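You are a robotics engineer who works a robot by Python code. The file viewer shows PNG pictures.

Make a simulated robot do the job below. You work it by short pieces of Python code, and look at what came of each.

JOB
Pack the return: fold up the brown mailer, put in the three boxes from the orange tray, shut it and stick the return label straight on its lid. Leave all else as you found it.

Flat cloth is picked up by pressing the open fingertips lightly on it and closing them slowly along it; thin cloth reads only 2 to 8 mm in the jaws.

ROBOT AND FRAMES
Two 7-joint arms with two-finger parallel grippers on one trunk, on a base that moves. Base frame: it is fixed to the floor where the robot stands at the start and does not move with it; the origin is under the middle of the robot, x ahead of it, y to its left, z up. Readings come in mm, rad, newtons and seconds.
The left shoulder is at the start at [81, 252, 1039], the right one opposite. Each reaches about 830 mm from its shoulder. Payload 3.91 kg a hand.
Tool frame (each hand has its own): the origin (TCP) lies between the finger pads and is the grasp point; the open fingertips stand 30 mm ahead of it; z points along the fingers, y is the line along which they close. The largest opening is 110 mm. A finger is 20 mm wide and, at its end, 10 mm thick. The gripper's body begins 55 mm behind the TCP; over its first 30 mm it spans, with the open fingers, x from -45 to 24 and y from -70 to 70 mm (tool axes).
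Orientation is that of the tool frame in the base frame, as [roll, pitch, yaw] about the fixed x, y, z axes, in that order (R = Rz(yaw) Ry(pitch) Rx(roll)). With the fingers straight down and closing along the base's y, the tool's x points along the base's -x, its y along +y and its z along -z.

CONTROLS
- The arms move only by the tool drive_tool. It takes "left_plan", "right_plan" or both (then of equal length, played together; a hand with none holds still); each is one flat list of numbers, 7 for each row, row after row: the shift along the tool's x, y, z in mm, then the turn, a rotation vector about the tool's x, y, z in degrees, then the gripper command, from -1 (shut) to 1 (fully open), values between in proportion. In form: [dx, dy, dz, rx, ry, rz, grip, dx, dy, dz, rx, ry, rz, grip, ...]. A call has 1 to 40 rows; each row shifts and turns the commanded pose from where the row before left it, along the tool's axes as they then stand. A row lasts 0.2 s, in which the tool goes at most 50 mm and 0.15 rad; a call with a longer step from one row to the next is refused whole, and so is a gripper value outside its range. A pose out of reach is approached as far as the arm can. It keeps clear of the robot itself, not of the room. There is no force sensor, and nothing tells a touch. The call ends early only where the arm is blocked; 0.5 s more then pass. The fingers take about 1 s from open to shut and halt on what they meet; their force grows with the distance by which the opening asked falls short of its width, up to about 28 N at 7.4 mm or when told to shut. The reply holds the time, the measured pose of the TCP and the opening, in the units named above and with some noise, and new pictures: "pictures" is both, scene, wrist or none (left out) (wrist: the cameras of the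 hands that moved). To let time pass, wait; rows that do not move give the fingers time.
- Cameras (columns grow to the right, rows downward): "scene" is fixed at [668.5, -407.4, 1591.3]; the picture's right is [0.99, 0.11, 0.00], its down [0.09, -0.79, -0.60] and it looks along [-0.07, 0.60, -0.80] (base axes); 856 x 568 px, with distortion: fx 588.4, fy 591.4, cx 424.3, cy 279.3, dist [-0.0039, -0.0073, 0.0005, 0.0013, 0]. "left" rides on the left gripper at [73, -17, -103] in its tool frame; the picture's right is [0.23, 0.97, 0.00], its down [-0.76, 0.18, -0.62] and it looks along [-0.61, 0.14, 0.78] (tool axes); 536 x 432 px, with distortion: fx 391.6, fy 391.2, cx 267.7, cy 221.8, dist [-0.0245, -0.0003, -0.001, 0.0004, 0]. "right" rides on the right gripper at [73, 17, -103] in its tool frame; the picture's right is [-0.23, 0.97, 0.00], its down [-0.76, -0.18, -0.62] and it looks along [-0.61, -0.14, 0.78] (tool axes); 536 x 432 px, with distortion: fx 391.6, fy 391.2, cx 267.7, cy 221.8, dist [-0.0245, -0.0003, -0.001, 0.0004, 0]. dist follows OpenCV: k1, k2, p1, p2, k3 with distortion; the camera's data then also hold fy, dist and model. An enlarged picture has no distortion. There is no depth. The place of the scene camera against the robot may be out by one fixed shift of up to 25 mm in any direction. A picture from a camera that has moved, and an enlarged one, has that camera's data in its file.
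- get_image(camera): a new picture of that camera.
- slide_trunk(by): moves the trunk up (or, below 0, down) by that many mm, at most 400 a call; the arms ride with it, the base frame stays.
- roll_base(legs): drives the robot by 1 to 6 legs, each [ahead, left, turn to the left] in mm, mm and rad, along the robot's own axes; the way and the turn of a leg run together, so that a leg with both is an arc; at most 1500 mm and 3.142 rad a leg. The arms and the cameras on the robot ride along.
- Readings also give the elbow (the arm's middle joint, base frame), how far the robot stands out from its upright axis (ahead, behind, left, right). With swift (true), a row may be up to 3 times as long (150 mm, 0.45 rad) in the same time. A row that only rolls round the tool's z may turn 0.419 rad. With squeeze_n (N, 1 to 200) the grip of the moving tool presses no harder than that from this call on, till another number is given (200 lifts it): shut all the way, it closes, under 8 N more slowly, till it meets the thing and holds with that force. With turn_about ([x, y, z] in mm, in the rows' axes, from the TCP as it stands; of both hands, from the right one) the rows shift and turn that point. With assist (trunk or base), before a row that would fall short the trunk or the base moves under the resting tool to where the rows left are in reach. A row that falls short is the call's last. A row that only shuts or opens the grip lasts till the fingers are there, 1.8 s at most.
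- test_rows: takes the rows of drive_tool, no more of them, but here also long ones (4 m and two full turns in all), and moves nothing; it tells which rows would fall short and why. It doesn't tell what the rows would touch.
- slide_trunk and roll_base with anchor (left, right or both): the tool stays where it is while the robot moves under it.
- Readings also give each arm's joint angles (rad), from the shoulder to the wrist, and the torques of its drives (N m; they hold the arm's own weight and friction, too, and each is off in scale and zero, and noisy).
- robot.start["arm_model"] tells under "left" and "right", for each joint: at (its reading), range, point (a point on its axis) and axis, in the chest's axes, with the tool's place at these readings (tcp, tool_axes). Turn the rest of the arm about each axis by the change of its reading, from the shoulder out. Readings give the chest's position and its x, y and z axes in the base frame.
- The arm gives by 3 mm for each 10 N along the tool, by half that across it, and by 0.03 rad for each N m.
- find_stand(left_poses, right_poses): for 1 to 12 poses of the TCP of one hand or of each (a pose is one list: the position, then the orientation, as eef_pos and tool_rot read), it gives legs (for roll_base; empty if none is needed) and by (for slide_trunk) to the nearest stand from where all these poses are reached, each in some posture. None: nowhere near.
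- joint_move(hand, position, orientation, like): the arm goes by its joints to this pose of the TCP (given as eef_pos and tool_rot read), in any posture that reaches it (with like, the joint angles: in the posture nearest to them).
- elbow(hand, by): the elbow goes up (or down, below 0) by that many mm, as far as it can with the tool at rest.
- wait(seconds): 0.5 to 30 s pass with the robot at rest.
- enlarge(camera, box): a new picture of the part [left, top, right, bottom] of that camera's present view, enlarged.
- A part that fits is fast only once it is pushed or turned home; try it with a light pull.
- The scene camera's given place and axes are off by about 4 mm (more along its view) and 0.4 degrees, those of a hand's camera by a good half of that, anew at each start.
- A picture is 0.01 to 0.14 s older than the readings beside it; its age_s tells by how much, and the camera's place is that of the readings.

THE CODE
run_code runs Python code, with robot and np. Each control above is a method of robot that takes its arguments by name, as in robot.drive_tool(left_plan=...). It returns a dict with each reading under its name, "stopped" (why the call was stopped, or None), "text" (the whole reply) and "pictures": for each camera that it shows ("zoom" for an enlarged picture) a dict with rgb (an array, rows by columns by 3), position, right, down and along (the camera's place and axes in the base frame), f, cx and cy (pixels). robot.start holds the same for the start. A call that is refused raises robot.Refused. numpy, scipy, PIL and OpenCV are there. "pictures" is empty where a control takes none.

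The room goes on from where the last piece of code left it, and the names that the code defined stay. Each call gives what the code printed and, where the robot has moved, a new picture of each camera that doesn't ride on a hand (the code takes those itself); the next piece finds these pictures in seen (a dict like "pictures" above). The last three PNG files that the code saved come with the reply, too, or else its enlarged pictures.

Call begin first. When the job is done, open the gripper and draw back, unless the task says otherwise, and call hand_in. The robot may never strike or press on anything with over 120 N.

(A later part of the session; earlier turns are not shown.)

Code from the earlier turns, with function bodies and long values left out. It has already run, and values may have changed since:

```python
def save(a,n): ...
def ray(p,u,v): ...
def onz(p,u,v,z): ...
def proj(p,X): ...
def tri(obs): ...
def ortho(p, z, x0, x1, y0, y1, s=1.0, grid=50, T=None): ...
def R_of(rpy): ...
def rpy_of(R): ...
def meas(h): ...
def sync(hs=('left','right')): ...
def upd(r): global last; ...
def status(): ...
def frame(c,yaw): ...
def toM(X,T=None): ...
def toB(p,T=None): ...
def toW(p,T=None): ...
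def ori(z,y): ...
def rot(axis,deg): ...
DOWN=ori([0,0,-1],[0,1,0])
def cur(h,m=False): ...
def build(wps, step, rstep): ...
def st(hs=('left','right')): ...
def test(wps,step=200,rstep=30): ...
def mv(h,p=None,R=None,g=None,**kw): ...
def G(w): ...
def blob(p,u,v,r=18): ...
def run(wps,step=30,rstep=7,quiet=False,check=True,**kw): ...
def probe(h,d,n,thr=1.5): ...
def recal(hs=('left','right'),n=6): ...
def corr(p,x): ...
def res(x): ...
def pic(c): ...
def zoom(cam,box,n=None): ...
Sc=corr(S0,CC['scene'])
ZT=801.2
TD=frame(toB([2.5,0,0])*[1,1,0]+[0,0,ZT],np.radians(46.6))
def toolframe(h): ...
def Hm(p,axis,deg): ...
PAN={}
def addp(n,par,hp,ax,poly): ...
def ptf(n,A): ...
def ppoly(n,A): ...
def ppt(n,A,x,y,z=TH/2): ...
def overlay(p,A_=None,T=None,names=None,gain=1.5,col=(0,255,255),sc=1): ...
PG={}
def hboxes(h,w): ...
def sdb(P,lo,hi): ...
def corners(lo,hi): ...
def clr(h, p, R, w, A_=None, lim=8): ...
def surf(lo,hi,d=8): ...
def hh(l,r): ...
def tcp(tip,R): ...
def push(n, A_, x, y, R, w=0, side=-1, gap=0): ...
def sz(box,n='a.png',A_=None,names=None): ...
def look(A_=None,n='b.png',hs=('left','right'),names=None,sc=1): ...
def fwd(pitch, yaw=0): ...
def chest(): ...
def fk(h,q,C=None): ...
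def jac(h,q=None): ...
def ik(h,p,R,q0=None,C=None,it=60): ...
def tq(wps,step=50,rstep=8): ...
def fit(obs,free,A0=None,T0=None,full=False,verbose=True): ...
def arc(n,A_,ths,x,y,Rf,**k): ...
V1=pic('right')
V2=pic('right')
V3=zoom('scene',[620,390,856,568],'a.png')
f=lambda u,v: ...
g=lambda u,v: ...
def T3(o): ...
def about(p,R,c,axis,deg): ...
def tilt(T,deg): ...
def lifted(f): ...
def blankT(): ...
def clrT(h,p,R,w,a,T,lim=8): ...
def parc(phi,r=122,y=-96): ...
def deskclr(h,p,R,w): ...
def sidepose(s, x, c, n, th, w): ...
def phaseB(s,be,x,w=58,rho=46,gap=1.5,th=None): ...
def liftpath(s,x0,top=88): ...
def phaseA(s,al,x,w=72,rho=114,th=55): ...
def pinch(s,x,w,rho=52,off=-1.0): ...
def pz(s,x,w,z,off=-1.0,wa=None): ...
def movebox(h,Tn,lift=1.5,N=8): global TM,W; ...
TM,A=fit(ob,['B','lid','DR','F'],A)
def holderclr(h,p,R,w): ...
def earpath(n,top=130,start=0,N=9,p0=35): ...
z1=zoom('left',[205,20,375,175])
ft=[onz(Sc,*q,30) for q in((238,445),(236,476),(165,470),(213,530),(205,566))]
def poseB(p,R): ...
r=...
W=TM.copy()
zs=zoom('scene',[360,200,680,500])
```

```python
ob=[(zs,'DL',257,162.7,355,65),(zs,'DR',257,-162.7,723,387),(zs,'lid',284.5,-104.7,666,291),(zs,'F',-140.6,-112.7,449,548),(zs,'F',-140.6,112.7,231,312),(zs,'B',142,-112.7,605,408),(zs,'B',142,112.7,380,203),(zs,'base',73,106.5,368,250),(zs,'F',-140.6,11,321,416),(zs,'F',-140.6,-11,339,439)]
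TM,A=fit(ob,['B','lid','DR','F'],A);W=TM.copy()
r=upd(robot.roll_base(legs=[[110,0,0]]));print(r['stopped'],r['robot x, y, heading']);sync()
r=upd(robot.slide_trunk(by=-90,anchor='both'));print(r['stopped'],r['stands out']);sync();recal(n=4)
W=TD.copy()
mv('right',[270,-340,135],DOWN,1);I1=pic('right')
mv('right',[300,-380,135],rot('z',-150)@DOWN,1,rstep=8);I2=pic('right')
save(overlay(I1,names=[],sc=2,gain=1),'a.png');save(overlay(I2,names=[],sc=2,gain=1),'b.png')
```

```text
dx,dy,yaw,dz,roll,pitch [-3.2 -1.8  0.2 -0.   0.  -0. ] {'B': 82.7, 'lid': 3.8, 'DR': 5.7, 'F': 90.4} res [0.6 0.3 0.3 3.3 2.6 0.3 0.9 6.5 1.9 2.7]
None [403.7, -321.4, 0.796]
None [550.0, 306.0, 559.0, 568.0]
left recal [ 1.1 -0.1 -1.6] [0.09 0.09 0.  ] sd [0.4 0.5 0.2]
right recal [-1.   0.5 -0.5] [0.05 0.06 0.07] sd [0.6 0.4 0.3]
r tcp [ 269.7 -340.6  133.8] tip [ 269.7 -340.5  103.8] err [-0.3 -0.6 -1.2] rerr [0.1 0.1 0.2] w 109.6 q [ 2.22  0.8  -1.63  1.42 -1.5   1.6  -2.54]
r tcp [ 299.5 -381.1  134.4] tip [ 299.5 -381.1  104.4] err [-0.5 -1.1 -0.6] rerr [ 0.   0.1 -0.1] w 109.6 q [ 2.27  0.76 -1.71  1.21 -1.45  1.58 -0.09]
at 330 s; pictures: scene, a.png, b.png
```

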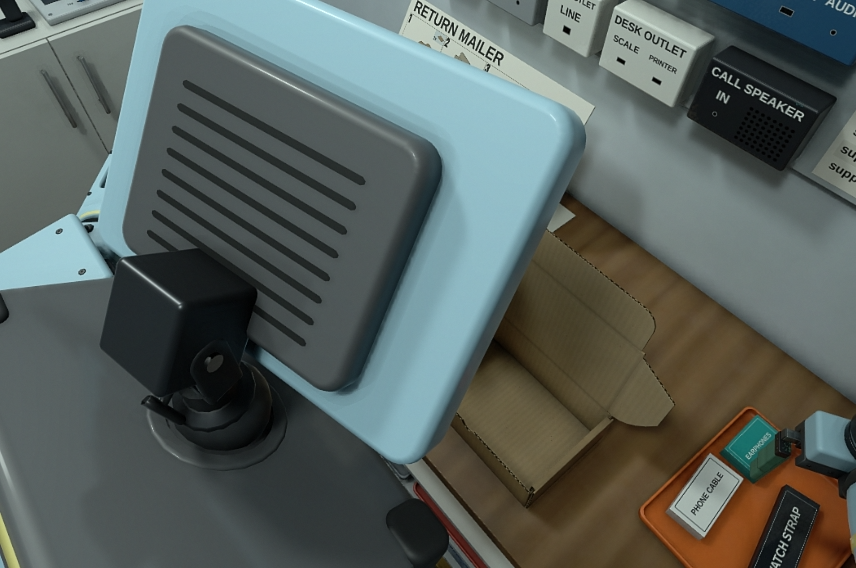

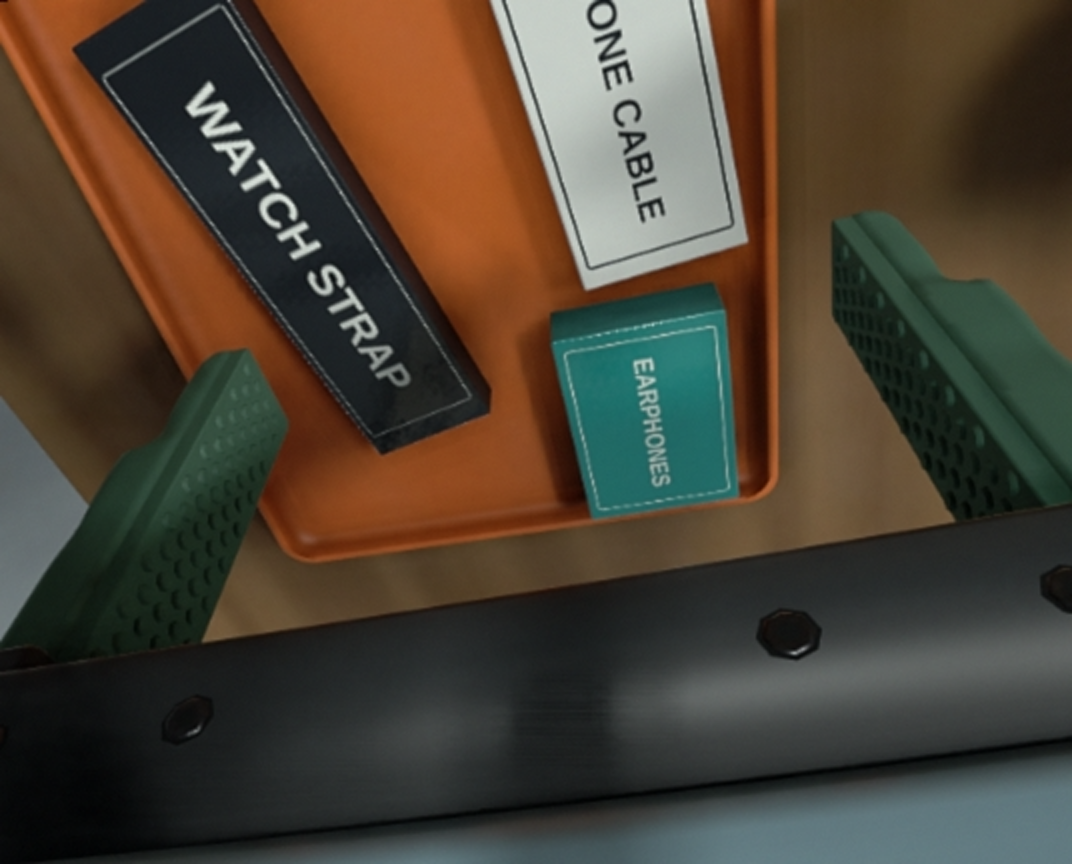

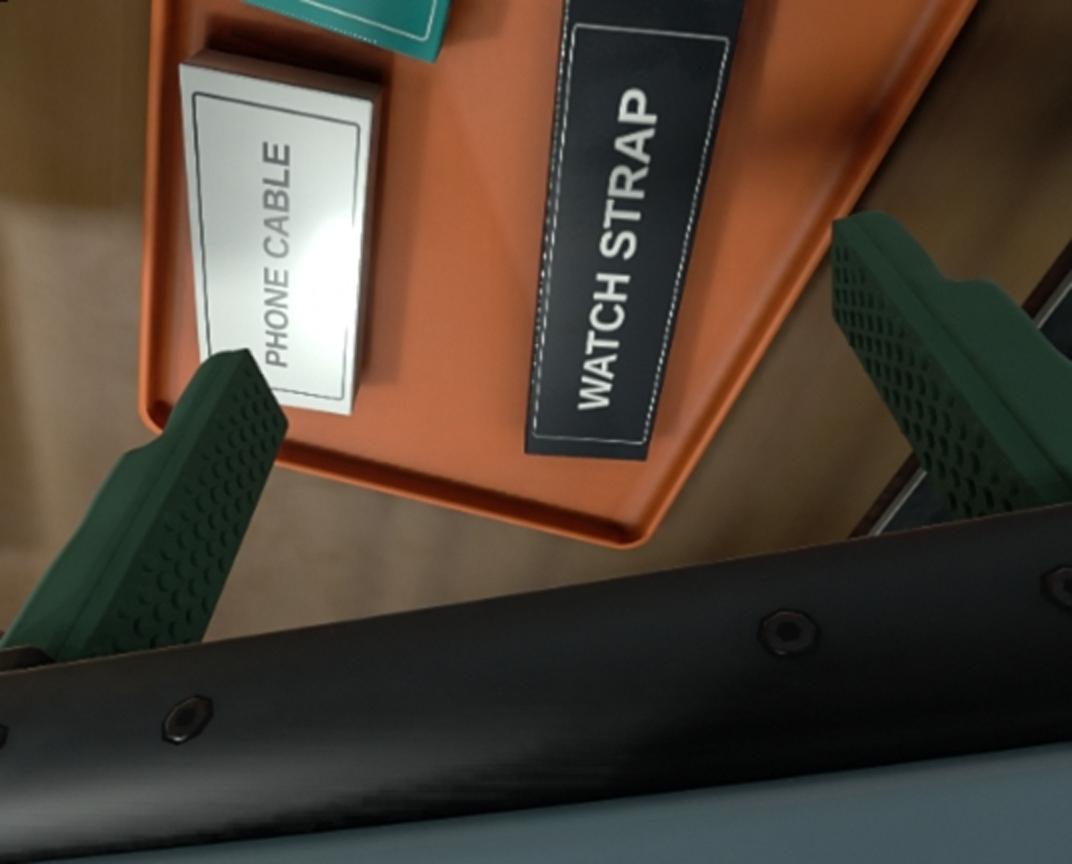

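```python
h2=lambda u,v:((u+.5)/2-.5,(v+.5)/2-.5)
print('cable',T3([(I1,*h2(747,241)),(I2,*h2(180,64))]),T3([(I1,*h2(586,290)),(I2,*h2(373,99))]),T3([(I2,*h2(351,414)),(V3,356,467),(V1,*f(396,7))]))
print('strap',T3([(I1,*h2(73,48)),(I2,*h2(647,460))]),T3([(I1,*h2(490,412)),(V2,*g(1401,139))]),T3([(I1,*h2(382,454)),(V2,*g(1400,228))]))
print('ear',T3([(I1,*h2(553,343)),(I2,*h2(434,61))]),T3([(I1,*h2(591,517)),(V2,*g(1547,85))]))
print('tray',T3([(I2,*h2(632,547)),(V1,*f(125,65))]))
def oz(p,q,z): return toW(onz(p,*q,ZT+z),TD).round(1)
print([oz(I1,h2(*q),25) for q in((553,343),(724,309),(738,496),(591,517))])
print([oz(I2,h2(*q),21) for q in((180,64),(373,99),(351,414))],[oz(I2,h2(*q),20) for q in((525,453),(647,460))],[oz(I1,h2(*q),20) for q in((73,48),(490,412),(382,454))])
print('rim',[oz(I1,h2(*q),15) for q in((760,20),(762,300),(768,470),(776,20),(777,470))],[oz(I2,h2(*q),15) for q in((163,20),(155,400),(150,20),(140,400))])
print('rim r',[oz(I1,h2(*q),15) for q in((15,20),(200,370))])
```

```text
cable (array([ 302.7, -285.3,   22. ]), [0.0, 0.0]) (array([ 307.8, -333.9,   21.4]), [0.0, 0.0]) (array([ 203.3, -342.4,   19.6]), [0.9, 1.4, 0.7])
strap (array([ 211.5, -448.8,   18. ]), [0.1, 0.1]) (array([ 345. , -373.3,   20.7]), [1.1, 1.1]) (array([ 352.9, -415. ,   22.4]), [0.8, 0.8])
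ear (array([ 321.9, -347.3,   24.3]), [0.0, 0.0]) (array([ 399.2, -349. ,   23. ]), [0.9, 0.9])
tray (array([ 163.6, -462.7,   14. ]), [0.8, 0.8])
[array([ 321.5, -347.2,   25. ]), array([ 321.8, -294.1,   25. ]), array([ 400.1, -295.5,   25. ]), array([ 397.9, -349.6,   25. ])]
[array([ 302.3, -285. ,   21. ]), array([ 307.6, -333.8,   21. ]), array([ 204.1, -343.3,   21. ])] [array([ 203.7, -405.2,   20. ]), array([ 213., -448.,   20.])] [array([ 211.4, -447.6,   20. ]), array([ 346.1, -374.6,   20. ]), array([ 355.1, -416.9,   20. ])]
rim [array([ 246.6, -276.7,   15. ]), array([ 327.2, -280.7,   15. ]), array([ 399.1, -282.4,   15. ]), array([ 247.5, -272.7,   15. ]), array([ 399.9, -279.1,   15. ])] [array([ 309.9, -278.5,   15. ]), array([ 185.9, -276.5,   15. ]), array([ 309. , -275.3,   15. ]), array([ 184.4, -271.5,   15. ])]
rim r [array([ 202.2, -461.2,   15. ]), array([ 310.2, -466.1,   15. ])]
at 330 s; pictures: none, as the robot has not moved
```

```python
ITEM={'strap':((279,-411),12.5,43.5),'cable':((253.2,-314),5.3,49),'ear':((360.8,-321.5),-1,53.5)}
c,an,w=ITEM['strap'];Rg=rot('z',an)@DOWN
run([{'right':(tcp([*c,70],Rg),rot('z',-60)@DOWN,G(w+18))},{'right':(tcp([*c,45],Rg),Rg)}],rstep=8)
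run([{'right':(tcp([*c,7],Rg),Rg),'step':12}])
mv('right',g=-1,squeeze_n=14)
pr=pic('right');save(pr['rgb'],'a.png')
run([{'right':(tcp([*c,40],Rg),Rg),'step':12},{'right':(tcp([230,-380,105],Rg),Rg)},{'right':(tcp([120,-320,105],DOWN),rot('z',-90)@DOWN)}],rstep=8)
W=TM.copy();RP=rot('z',-90)@DOWN
run([{'right':(tcp([0,0,100],RP),RP)}])
pr=pic('right');save(overlay(pr,A,sc=1.5),'b.png')
```

```text
r tcp [ 278.7 -412.2   74.8] tip [ 278.6 -412.1   44.8] err [-0.3 -1.2 -0.2] rerr [0.2 0.2 0.3] w 61.5 q [ 2.12  0.86 -1.67  1.29 -1.53  1.49 -2.96]
r tcp [ 279.7 -413.3   36.7] tip [ 279.7 -413.1    6.7] err [ 0.7 -2.3 -0.3] rerr [0.2 0.1 0.1] w 61.5 q [ 2.05  0.85 -1.68  1.27 -1.56  1.42 -2.96]
r tcp [ 279.6 -413.1   36.7] tip [ 279.5 -413.     6.7] err [ 0.6 -2.1 -0.3] rerr [0.2 0.1 0.2] w 44.0 q [ 2.05  0.85 -1.68  1.27 -1.56  1.42 -2.96]
r tcp [ 120.2 -321.3  135.5] tip [ 120.2 -321.2  105.5] err [ 0.2 -1.3  0.5] rerr [0.2 0.  0.1] w 44.0 q [ 2.25  1.1  -1.64  2.09 -1.48  1.59 -0.61]
r tcp [ -1.2  -0.7 128.8] tip [-1.2 -0.7 98.8] err [-1.2 -0.7 -1.2] rerr [ 0.1  0.1 -0.2] w 44.0 q [ 2.22  0.35 -1.61  1.84 -1.46  1.54 -0.1 ]
at 343 s; pictures: scene, a.png, b.png
```

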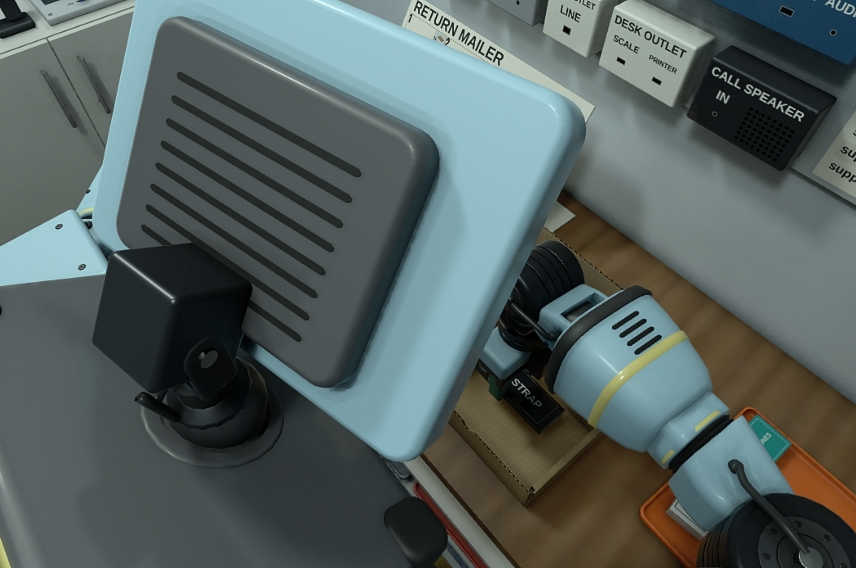

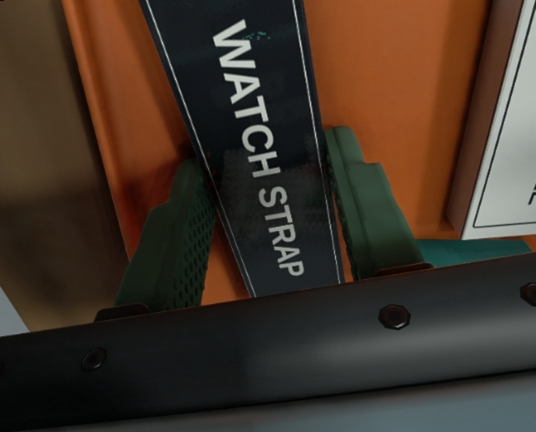

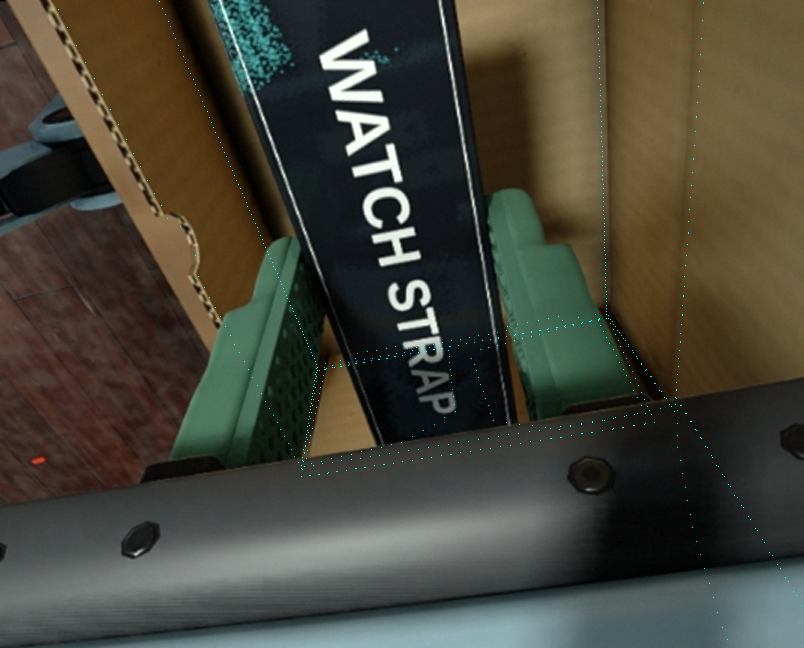

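```python
def armclr(h,p,R,A_=None):
    q,e,el=ik(h,p,R);P=toW(fk(h,q)[2]);wr,el=P[5],P[3];u=(el-wr)/np.linalg.norm(el-wr);A_=A if A_ is None else A_
    C=np.array([wr+u*t for t in range(0,310,10)]);rad=np.interp(range(0,310,10),[0,50,75,170,220,300],[50,50,70,70,55,58]);out={}
    for n in PAN:
        Q=toB(PG[n],ptf(n,A_));d=(np.linalg.norm(Q[:,None]-C,axis=2)-rad).min()
        if d<30: out[n]=round(d,1)
    return e,out
print(armclr('right',tcp([8,0,7],RP),RP))
run([{'right':(tcp([8,0,30],RP),RP)},{'right':(tcp([8,0,6.5],RP),RP),'step':8}])
mv('right',g=G(56))
RQ=rot('y',-12)@RP
print(armclr('right',tcp([15,0,8],RQ),RQ),clr('right',tcp([-30,0,8],RQ),RQ,0))
run([{'right':(tcp([6,0,45],RP),RP),'step':15},{'right':(tcp([-28,0,45],RQ),RQ,-1),'n':4},{'right':(tcp([-30,0,8],RQ),RQ),'step':15}])
run([{'right':(tcp([15,0,8],RQ),RQ),'step':10},{'right':(tcp([5,0,12],RQ),RQ)},{'right':(tcp([-5,0,110],RP),RP)}])
pr=pic('right');save(overlay(pr,A,sc=1.5),'b.png')
```

```text
(0.1, {})
r tcp [ 8.2 -2.9 36.5] tip [ 8.2 -2.9  6.5] err [ 0.2 -2.9  0. ] rerr [ 0.1 -0.  -0.2] w 44.0 q [ 2.07  0.34 -1.72  1.8  -1.64  1.42 -0.12]
r tcp [ 8.1 -3.  36.4] tip [ 8.1 -2.9  6.4] err [ 0.1 -3.  -0.1] rerr [ 0.1 -0.  -0.2] w 56.0 q [ 2.07  0.34 -1.72  1.8  -1.64  1.42 -0.12]
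(0.1, {}) {'base': ('tip-', 5.4), 'desk': ('tip-', 5.8)}
r tcp [-37.1  -1.1  38.1] tip [-30.8  -1.2   8.8] err [-0.8 -1.1  0.8] rerr [-0.3 -0.   0.1] w 0.4 q [ 2.12  0.34 -1.8   2.08 -1.87  1.41  0.19]
r tcp [ -6.   -0.5 137.9] tip [ -6.1  -0.5 107.9] err [-1.  -0.5 -2.1] rerr [0.1 0.1 0.1] w 0.4 q [ 2.25  0.35 -1.61  1.85 -1.43  1.55 -0.09]
at 352 s; pictures: scene, b.png
```

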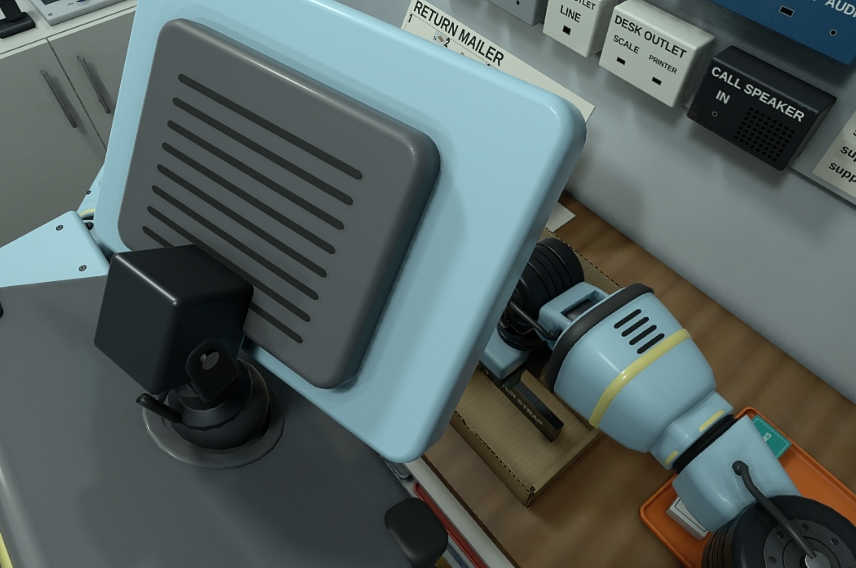

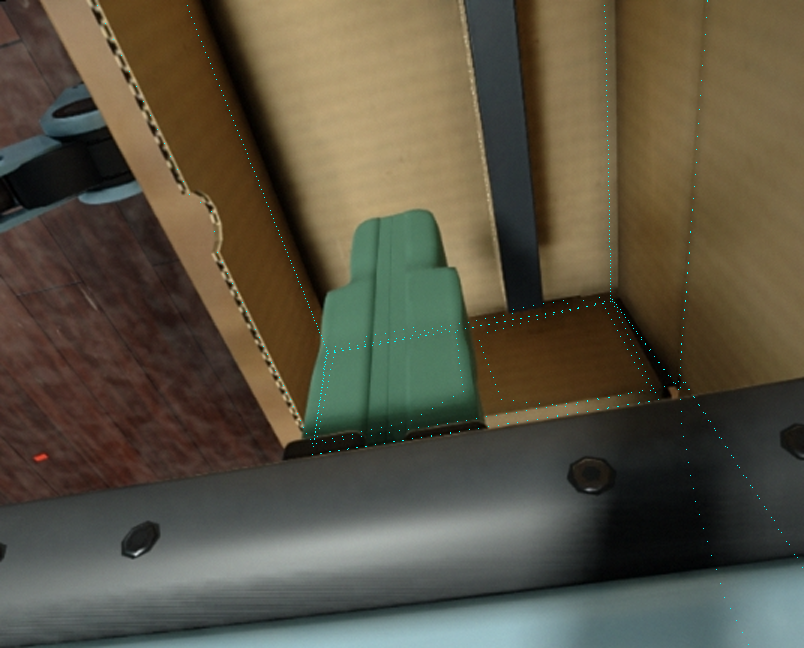

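```python
print([toW(onz(pr,*f(*q),ZT+45)).round(1) for q in((507,311),(543,306),(467,0),(513,0))])
ob=[(pr,'F',-140.6,-11,*f(213,256)),(pr,'F',-140.6,11,*f(186,192)),(pr,'base',73.2,-106.5,*f(617,294)),(pr,'B',142,-104.7,*f(683,388))]
fit(ob,[],A)
mv('right',[-5,60,135]);pr2=pic('right');save(overlay(pr2,A,sc=1.5),'a.png')
pl_=zoom('scene',[440,330,640,520]);save(overlay(pl_,A),'b.png')
```

```text
[array([ 20.5, -75.3,  45. ]), array([ 35.3, -76.2,  45. ]), array([22.9, 40.8, 45. ]), array([36.1, 37.8, 45. ])]
dx,dy,yaw,dz,roll,pitch [ 0.9 -1.8 -0.3  0.  -0.  -0. ] {} res [3.6 3.5 4.  4.7]
r tcp [ -5.7  58.6 134.8] tip [ -5.8  58.6 104.8] err [-0.7 -1.4 -0.2] rerr [0.1 0.1 0.1] w 0.4 q [ 2.24  0.18 -1.6   1.72 -1.44  1.54 -0.05]
at 353 s; pictures: scene, a.png, b.png
```

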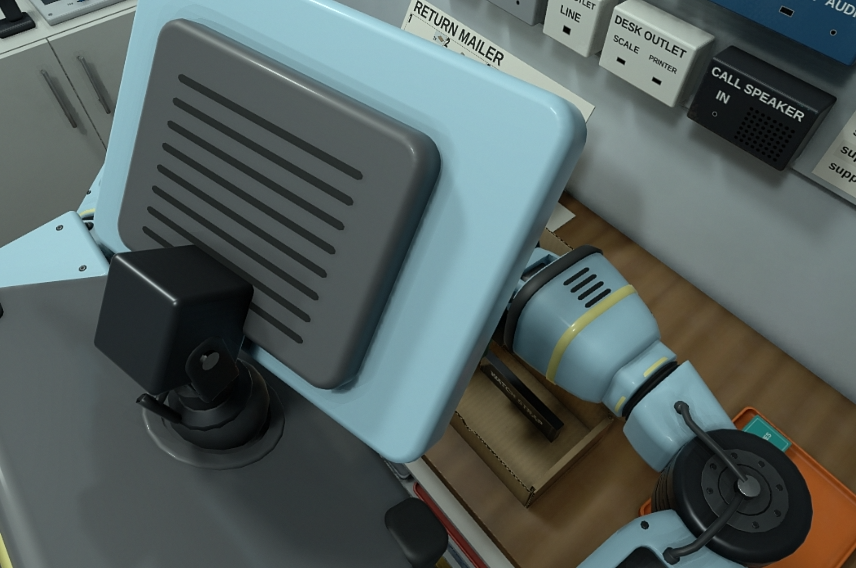

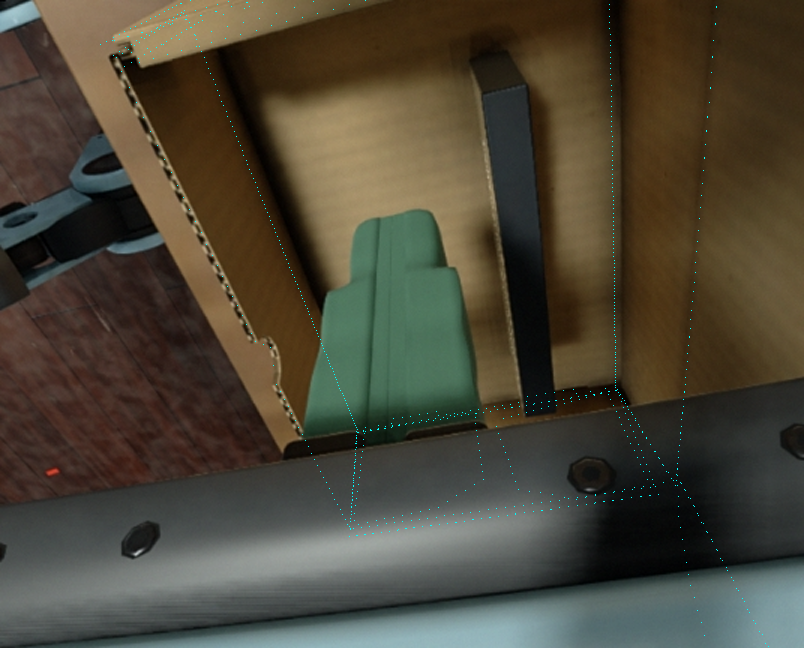

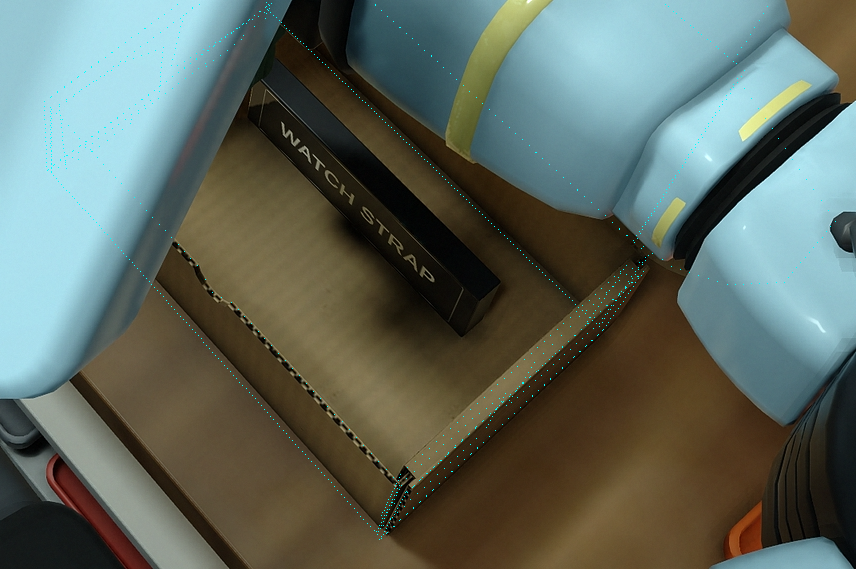

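```python
print(armclr('right',tcp([29,-4,30],RP),RP),clr('right',tcp([29,-4,30],RP),RP,34))
RQ5=rot('y',-4)@RP
print(armclr('right',tcp([29,-4,33],RQ5),RQ5),clr('right',tcp([29,-4,33],RQ5),RQ5,34))
run([{'right':(tcp([10,-4,75],RQ5),RQ5,G(34))}])
run([{'right':(tcp([29,-4,55],RQ5),RQ5)},{'right':(tcp([29,-4,35],RQ5),RQ5),'step':10}])
mv('right',g=-1,squeeze_n=8)
run([{'right':(tcp([18,-4,35.5],RQ5),RQ5),'step':6}])
mv('right',g=G(36))
run([{'right':(tcp([18,-4,70],RQ5),RQ5),'step':15}])
run([{'right':(tcp([-10,-4,70],RQ),RQ,-1)}])
run([{'right':(tcp([-10,-4,37],RQ),RQ),'step':15},{'right':(tcp([18,-4,37],RQ),RQ),'step':4}])
run([{'right':(tcp([0,-4,45],RQ),RQ)},{'right':(tcp([-5,55,105],RP),RP)}])
pr2=pic('right');save(overlay(pr2,A,sc=1.5),'a.png')
```

```text
(0.2, {'lid': np.float64(23.9), 'T': np.float64(14.7)}) {'lid': ('body', 0.5)}
(0.3, {'T': np.float64(29.7)}) {'lid': ('body', 7.0)}
r tcp [  6.5  -5.4 103.2] tip [ 8.6 -5.3 73.3] err [-1.4 -1.4 -1.7] rerr [ 0.2 -0.  -0. ] w 34.0 q [ 2.23  0.36 -1.68  1.88 -1.55  1.47 -0.08]
r tcp [26.4 -5.4 66. ] tip [28.5 -5.3 36.1] err [-0.5 -1.4  1.1] rerr [ 0.1  0.1 -0. ] w 34.0 q [ 2.16  0.34 -1.72  1.8  -1.62  1.42 -0.13]
r tcp [26.4 -5.4 66.2] tip [28.5 -5.3 36.3] err [-0.5 -1.4  1.3] rerr [ 0.1  0.1 -0. ] w 14.5 q [ 2.16  0.34 -1.72  1.8  -1.62  1.42 -0.13]
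r tcp [14.2 -5.4 64.7] tip [16.3 -5.3 34.8] err [-1.7 -1.4 -0.7] rerr [ 0.1 -0.  -0. ] w 14.4 q [ 2.16  0.35 -1.72  1.84 -1.63  1.42 -0.09]
r tcp [14.2 -5.4 64.6] tip [16.4 -5.4 34.7] err [-1.7 -1.4 -0.8] rerr [ 0.1 -0.  -0. ] w 36.4 q [ 2.16  0.35 -1.72  1.84 -1.63  1.42 -0.09]
r tcp [15.  -4.9 99.6] tip [17.1 -4.8 69.7] err [-0.9 -0.9 -0.3] rerr [ 0.1 -0.1  0.1] w 36.4 q [ 2.21  0.36 -1.67  1.85 -1.57  1.48 -0.1 ]
r tcp [-15.1  -5.3  99. ] tip [-8.8 -5.2 69.7] err [ 1.1 -1.3 -0.3] rerr [ 0.2 -0.2  0. ] w 24.4 q [ 2.26  0.37 -1.71  2.05 -1.7   1.44  0.1 ]
r tcp [ 9.8 -4.8 66.5] tip [16.  -4.9 37.1] err [-2.  -0.8  0.2] rerr [-0.1  0.1 -0. ] w 0.0 q [ 2.2   0.36 -1.75  1.95 -1.76  1.4   0.03]
r tcp [ -7.3  53.8 133.8] tip [ -7.1  53.8 103.8] err [-2.3 -1.2 -1.2] rerr [-0.1 -0.3 -0.1] w 0.0 q [ 2.26  0.19 -1.61  1.73 -1.43  1.54 -0.05]
at 365 s; pictures: scene, a.png
```

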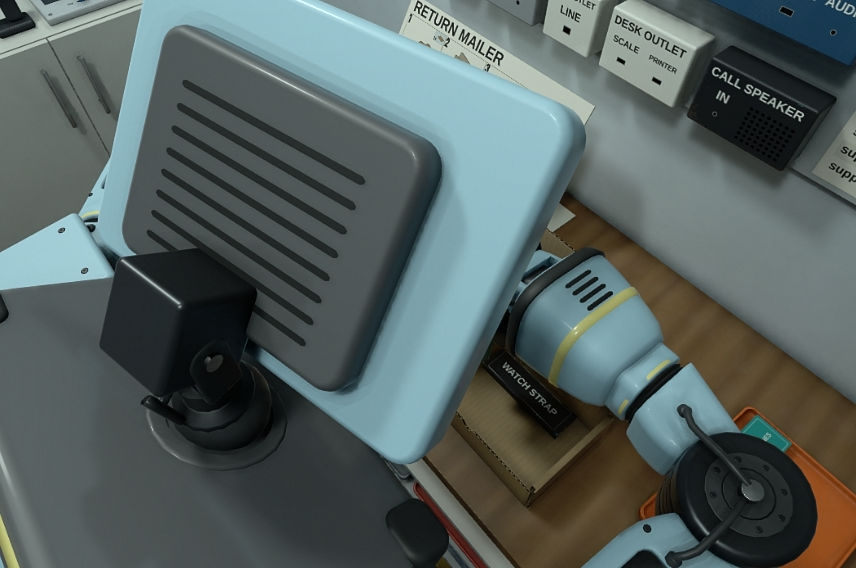

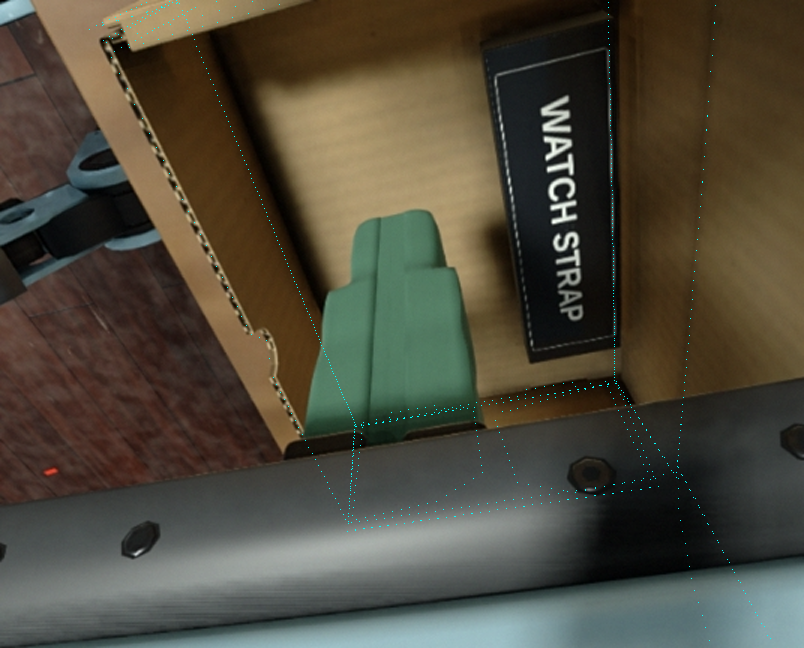

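```python
def pick(name,ztop):
    global W
    c,an,w=ITEM[name];c=np.array([*c,0.]);Rg=rot('z',an)@DOWN;ey=Rg[:,1]
    W=TM.copy();mv('right',tcp([-5,-60,110],RP),RP)
    W=TD.copy()
    run([{'right':(tcp([130,-310,110],DOWN),rot('z',-70)@DOWN,G(w+10))},{'right':(tcp(c+[0,0,60],Rg),Rg)}],rstep=8)
    e=cur('right',True)[0]-cur('right')[0]
    run([{'right':(tcp(c+[0,0,ztop-4.5],Rg),Rg),'step':12}])
    run([{'right':(tcp(c-14*ey+[0,0,ztop-4.5],Rg),Rg),'step':4},{'right':(tcp(c-10*ey+[0,0,ztop-4.5],Rg),Rg),'n':2}])
    pr=pic('right');save(pr['rgb'],'a.png')
    return c-10*ey,Rg
recal(['right'],4)
c,Rg=pick('cable',21.5)
```

```text
right recal [-0.3 -1.7 -0.8] [ 0.12 -0.34 -0.08] sd [0.6 0.3 0.5]
r tcp [ -3.7 -58.8 140.4] tip [ -3.8 -58.7 110.4] err [1.3 1.2 0.4] rerr [ 0.2  0.2 -0.1] w 0.0 q [ 2.24  0.52 -1.6   1.95 -1.44  1.57 -0.17]
r tcp [ 254.8 -312.3   87.5] tip [ 254.5 -312.2   57.5] err [ 1.6  1.7 -2.5] rerr [0.1 0.5 0.3] w 59.0 q [ 2.11  0.79 -1.61  1.51 -1.56  1.54 -2.53]
r tcp [ 255.1 -313.1   45.6] tip [ 254.9 -313.    15.6] err [ 1.9  0.9 -1.4] rerr [0.2 0.4 0.2] w 59.0 q [ 2.04  0.78 -1.63  1.5  -1.6   1.47 -2.53]
r tcp [ 255.4 -323.4   46.1] tip [ 255.2 -323.3   16.1] err [ 1.3  0.6 -0.9] rerr [0.2 0.4 0.2] w 59.0 q [ 2.04  0.8  -1.62  1.49 -1.6   1.47 -2.56]
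at 375 s; pictures: scene, a.png
```

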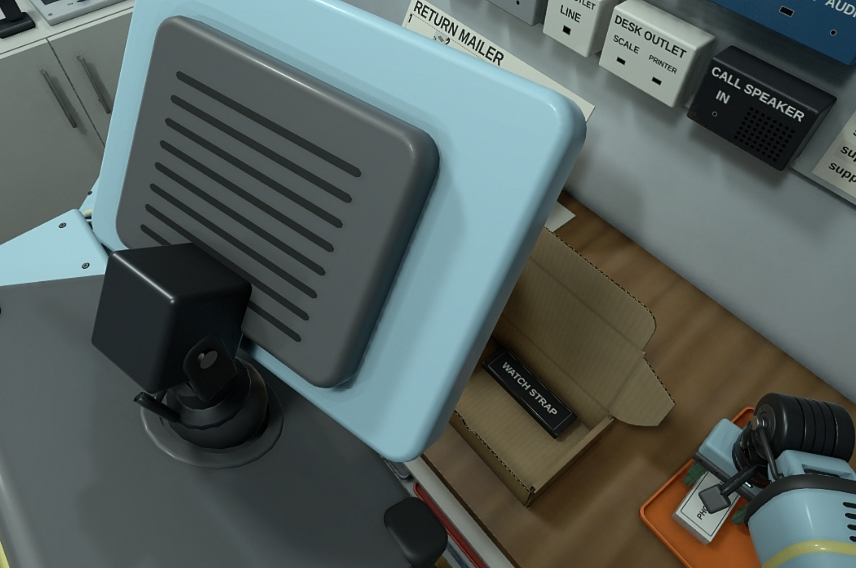

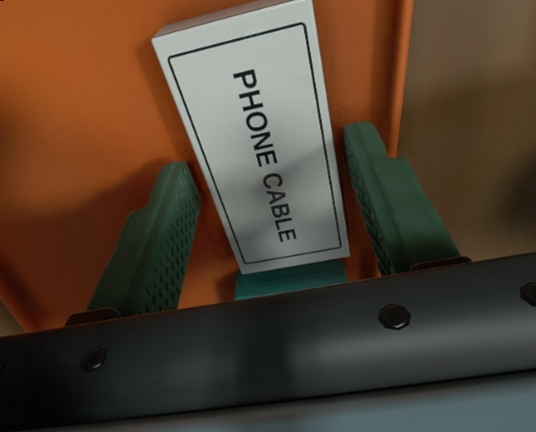

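```python
def carry(c,Rg,x,y,w):
    global W
    run([{'right':(tcp(c+[0,0,9.5],Rg),Rg),'step':5}])
    mv('right',g=-1,squeeze_n=14)
    run([{'right':(tcp(c+[0,0,50],Rg),Rg),'step':12},{'right':(tcp([230,-330,105],Rg),Rg)},{'right':(tcp([115,-310,105],DOWN),rot('z',-90)@DOWN)}],rstep=8)
    W=TM.copy()
    run([{'right':(tcp([x,y,100],RP),RP)}])
    pr=pic('right');save(overlay(pr,A,sc=1.5),'a.png')
    run([{'right':(tcp([x,y,30],RP),RP),'step':20},{'right':(tcp([x,y,6.5],RP),RP),'step':7}])
    mv('right',g=G(w+8))
    run([{'right':(tcp([x,y,45],RP),RP),'step':10},{'right':(tcp([x,y,105],RP),RP)}])
    pr=pic('right');save(overlay(pr,A,sc=1.5),'b.png')
carry(c,Rg,-20,39,49)
```

```text
r tcp [ 255.2 -323.    37.4] tip [ 254.9 -322.9    7.4] err [ 1.   1.  -2.1] rerr [0.2 0.4 0.2] w 59.0 q [ 2.02  0.8  -1.63  1.49 -1.61  1.46 -2.56]
r tcp [ 254.1 -323.    38.7] tip [ 253.9 -322.9    8.7] err [-0.   1.  -0.8] rerr [0.2 0.4 0.2] w 48.8 q [ 2.02  0.8  -1.63  1.49 -1.61  1.46 -2.56]
r tcp [ 115.4 -309.8  136.1] tip [ 115.2 -309.7  106.1] err [0.4 0.2 1.1] rerr [0.2 0.4 0.1] w 48.7 q [ 2.24  1.09 -1.6   2.1  -1.47  1.62 -0.56]
r tcp [-21.6  37.6 129.1] tip [-21.8  37.7  99.1] err [-1.6 -1.4 -0.9] rerr [0.1 0.5 0. ] w 48.7 q [ 2.22  0.24 -1.6   1.82 -1.45  1.54 -0.02]
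r tcp [-21.6  39.8  36.5] tip [-21.8  39.9   6.5] err [-1.6  0.8 -0. ] rerr [ 0.1  0.4 -0.1] w 48.7 q [ 2.08  0.23 -1.72  1.8  -1.63  1.42 -0.01]
r tcp [-19.9  39.4  36.3] tip [-20.1  39.4   6.3] err [ 0.1  0.4 -0.2] rerr [-0.   0.3  0.4] w 57.0 q [ 2.08  0.23 -1.72  1.8  -1.63  1.42 -0.02]
r tcp [-21.7  39.4 136. ] tip [-21.9  39.4 106. ] err [-1.7  0.4  1. ] rerr [-0.   0.3  0.4] w 57.0 q [ 2.25  0.24 -1.59  1.82 -1.44  1.55 -0.02]
at 388 s; pictures: scene, a.png, b.png
```

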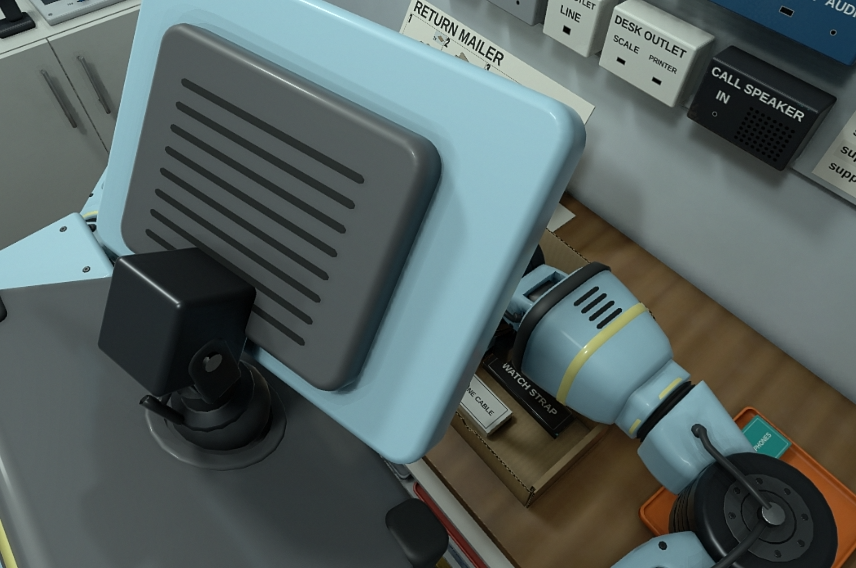

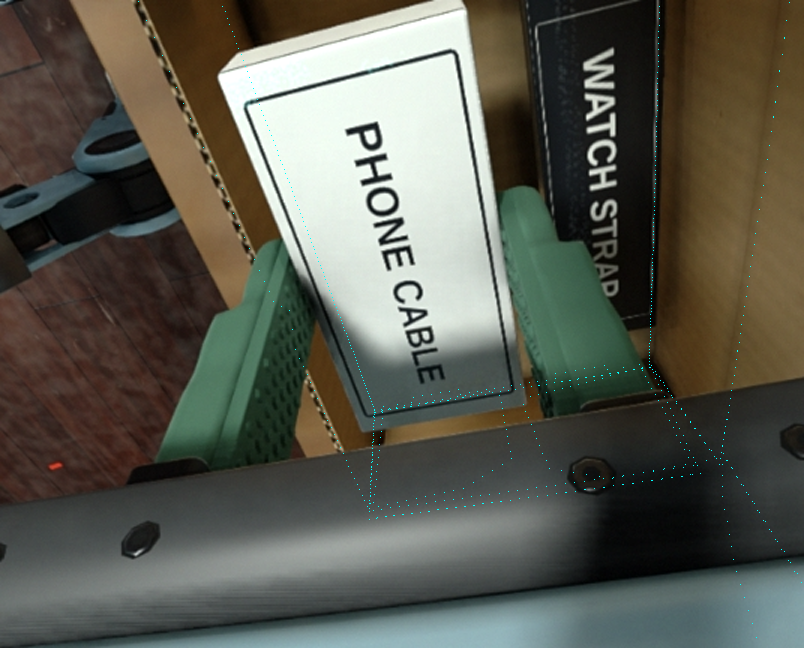

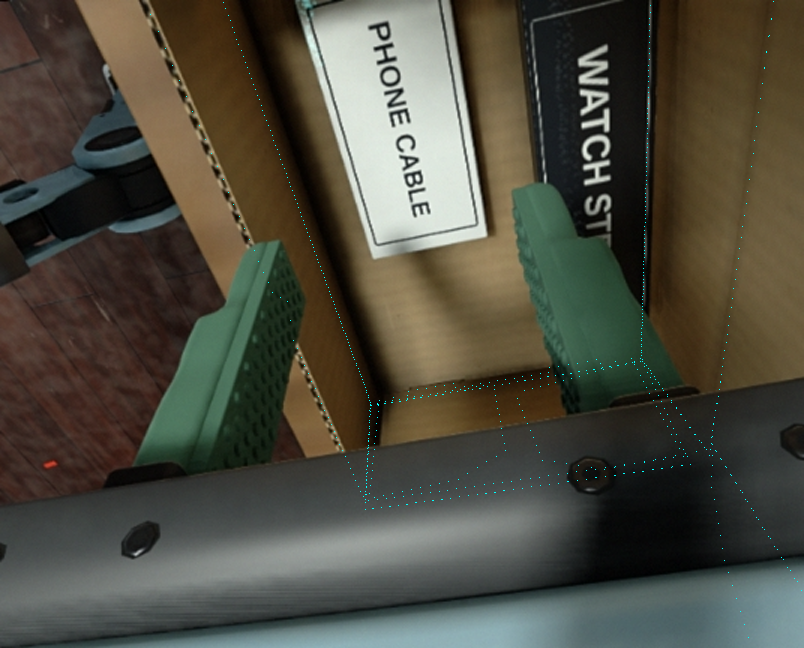

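```python
print([toW(onz(pic('right'),*f(*q),ZT+18.5)).round(1) for q in((373,257),(487,237))])
c,Rg=pick('ear',24)
```

```text
[array([-45.1, -11.2,  18.5]), array([  3.8, -12.5,  18.5])]
r tcp [ -4.9 -60.1 139.2] tip [ -5.1 -60.1 109.2] err [ 0.1 -0.1 -0.8] rerr [-0.   0.3  0.5] w 57.0 q [ 2.21  0.52 -1.59  1.95 -1.46  1.57 -0.17]
r tcp [ 361.9 -320.3   87.2] tip [ 361.5 -320.2   57.2] err [ 1.1  1.2 -2.8] rerr [0.2 0.7 0.3] w 63.0 q [ 2.08  0.44 -1.55  0.78 -1.59  1.57 -2.81]
r tcp [ 361.1 -320.8   46.9] tip [ 360.8 -320.7   16.9] err [ 0.3  0.7 -2.6] rerr [0.1 0.6 0. ] w 63.0 q [ 2.02  0.43 -1.56  0.76 -1.6   1.51 -2.81]
r tcp [ 360.6 -330.2   47.4] tip [ 360.3 -330.2   17.4] err [-0.1  1.3 -2.1] rerr [0.1 0.6 0. ] w 63.0 q [ 2.02  0.45 -1.56  0.76 -1.6   1.5  -2.83]
at 396 s; pictures: scene, a.png
```

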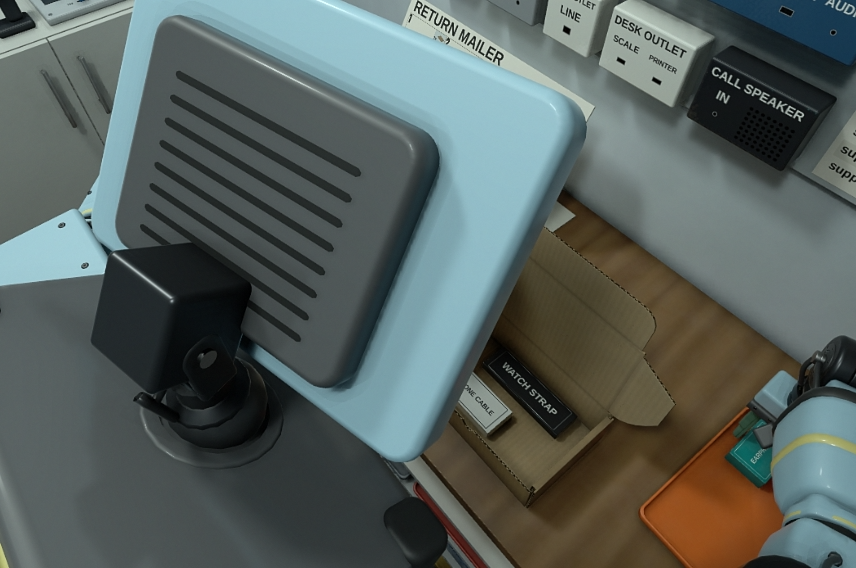

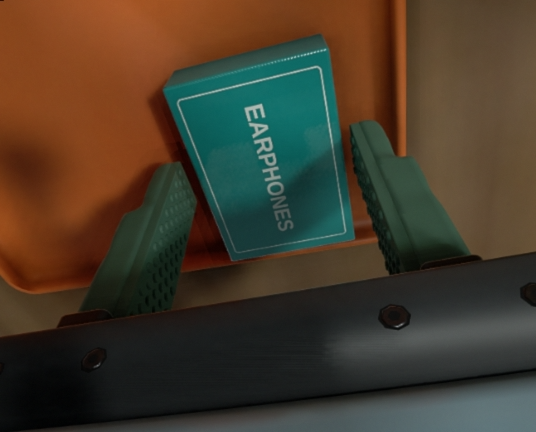

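```python
carry(c+[0,0,1.5],Rg,-20.5,-55.5,53.5)
mv('right',tcp([-15,30,130],RP),RP,1)
pr=pic('right');save(overlay(pr,A,sc=2),'a.png')
```

```text
r tcp [ 361.4 -330.2   37.9] tip [ 361.1 -330.1    7.9] err [ 0.7  1.3 -3.1] rerr [0.1 0.6 0. ] w 63.0 q [ 2.    0.44 -1.56  0.75 -1.61  1.49 -2.83]
r tcp [ 361.3 -329.3   38.2] tip [ 361.  -329.2    8.2] err [ 0.7  2.2 -2.8] rerr [0.1 0.6 0. ] w 54.6 q [ 2.    0.44 -1.56  0.75 -1.61  1.49 -2.83]
r tcp [ 114.8 -310.1  134.6] tip [ 114.8 -310.   104.6] err [-0.2 -0.1 -0.4] rerr [ 0.1 -0.  -0. ] w 0.0 q [ 2.19  1.09 -1.55  2.11 -1.48  1.63 -0.56]
r tcp [-20.7 -55.9 129.3] tip [-20.7 -55.9  99.3] err [-0.2 -0.4 -0.7] rerr [0.1 0.  0. ] w 0.0 q [ 2.23  0.52 -1.58  2.01 -1.45  1.57 -0.1 ]
r tcp [-20.3 -55.7  35.8] tip [-20.4 -55.6   5.8] err [ 0.2 -0.2 -0.7] rerr [0.1 0.1 0. ] w 0.0 q [ 2.06  0.52 -1.71  2.   -1.67  1.44 -0.1 ]
r tcp [-21.6 -55.   36.5] tip [-21.6 -54.9   6.5] err [-1.1  0.5  0. ] rerr [0.1 0.  0. ] w 61.4 q [ 2.06  0.52 -1.7   2.   -1.67  1.44 -0.1 ]
r tcp [-20.8 -55.6 136. ] tip [-20.8 -55.5 106. ] err [-0.3 -0.1  1. ] rerr [ 0.2  0.  -0. ] w 61.4 q [ 2.2   0.52 -1.56  2.01 -1.47  1.59 -0.1 ]
r tcp [-16.5  29.4 158.5] tip [-16.6  29.4 128.5] err [-1.5 -0.6 -1.5] rerr [ 0.1  0.1 -0. ] w 109.2 q [ 2.26  0.26 -1.54  1.81 -1.41  1.61 -0.04]
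at 410 s; pictures: scene, b.png, a.png
```

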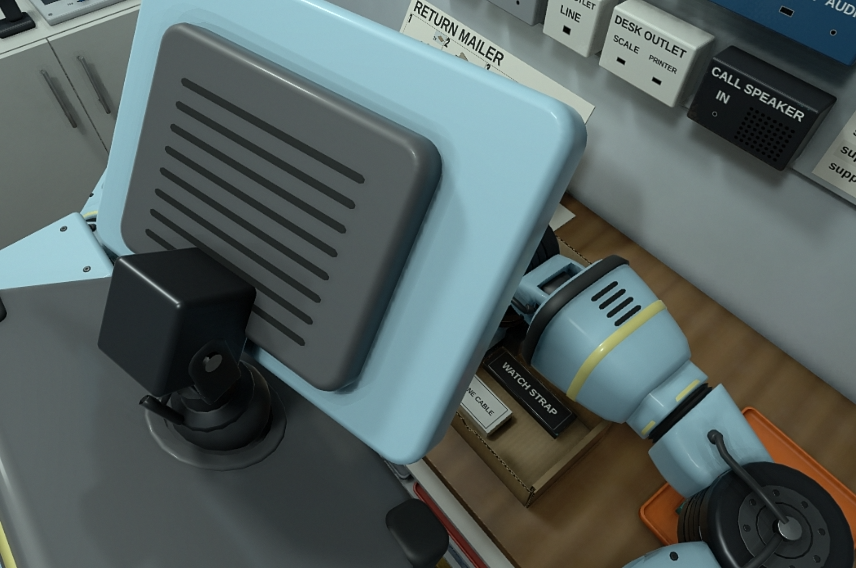

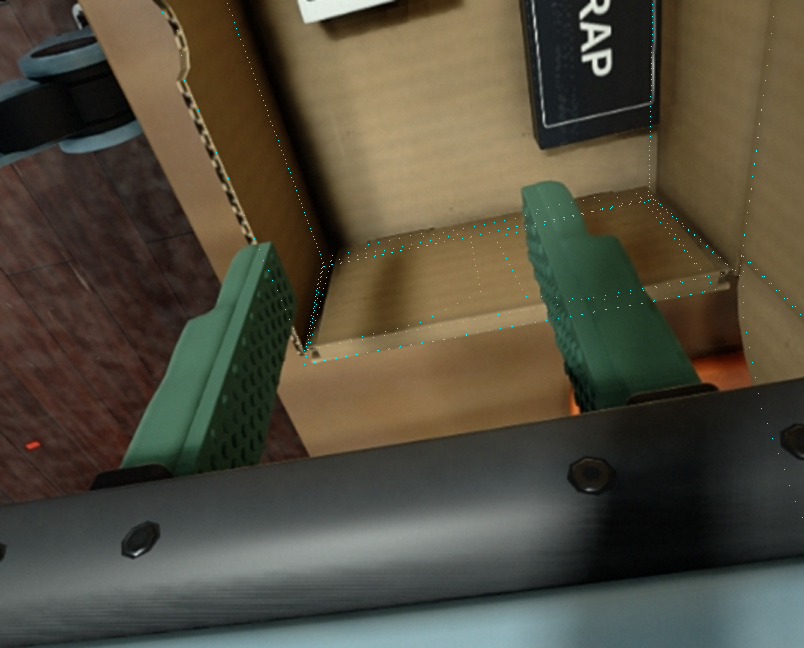

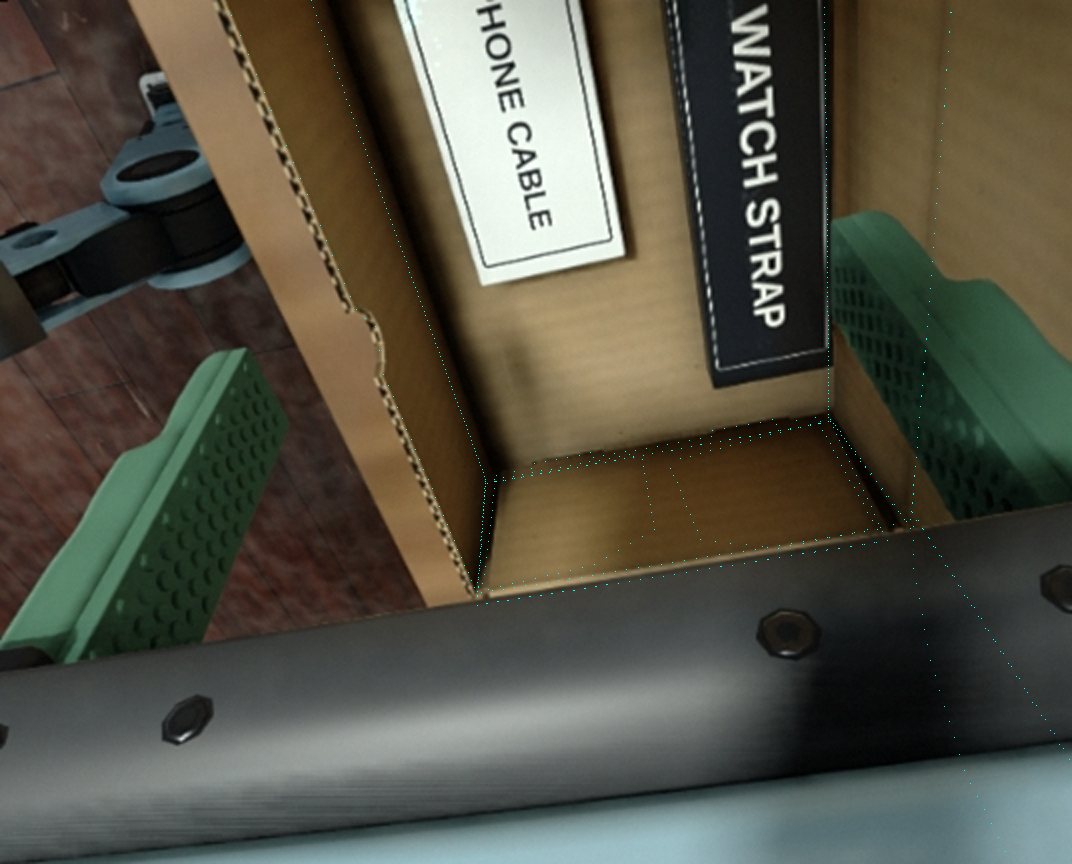

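```python
W=TD.copy()
run([{'right':([115,-300,170],RP)},{'right':([200,-350,190],DOWN)}],rstep=8)
pr=pic('right');save(overlay(pr,names=[],sc=1.5,gain=1.2),'a.png')
run([{'right':([60,-420,200],rot('z',-20)@DOWN)}],rstep=8)
zs=zoom('scene',[620,390,856,568],'b.png')
```

```text
r tcp [ 201.8 -350.   188.8] tip [ 201.6 -349.8  158.8] err [ 1.8  0.  -1.2] rerr [0.3 0.4 0.2] w 109.2 q [ 2.21  0.96 -1.44  1.7  -1.47  1.78 -2.41]
r tcp [  61.7 -418.4  199.1] tip [  61.7 -418.2  169.1] err [ 1.7  1.6 -0.9] rerr [0.3 0.1 0.4] w 109.2 q [ 2.21  1.42 -1.35  2.14 -1.37  1.83 -2.06]
at 416 s; pictures: scene, a.png, b.png
```

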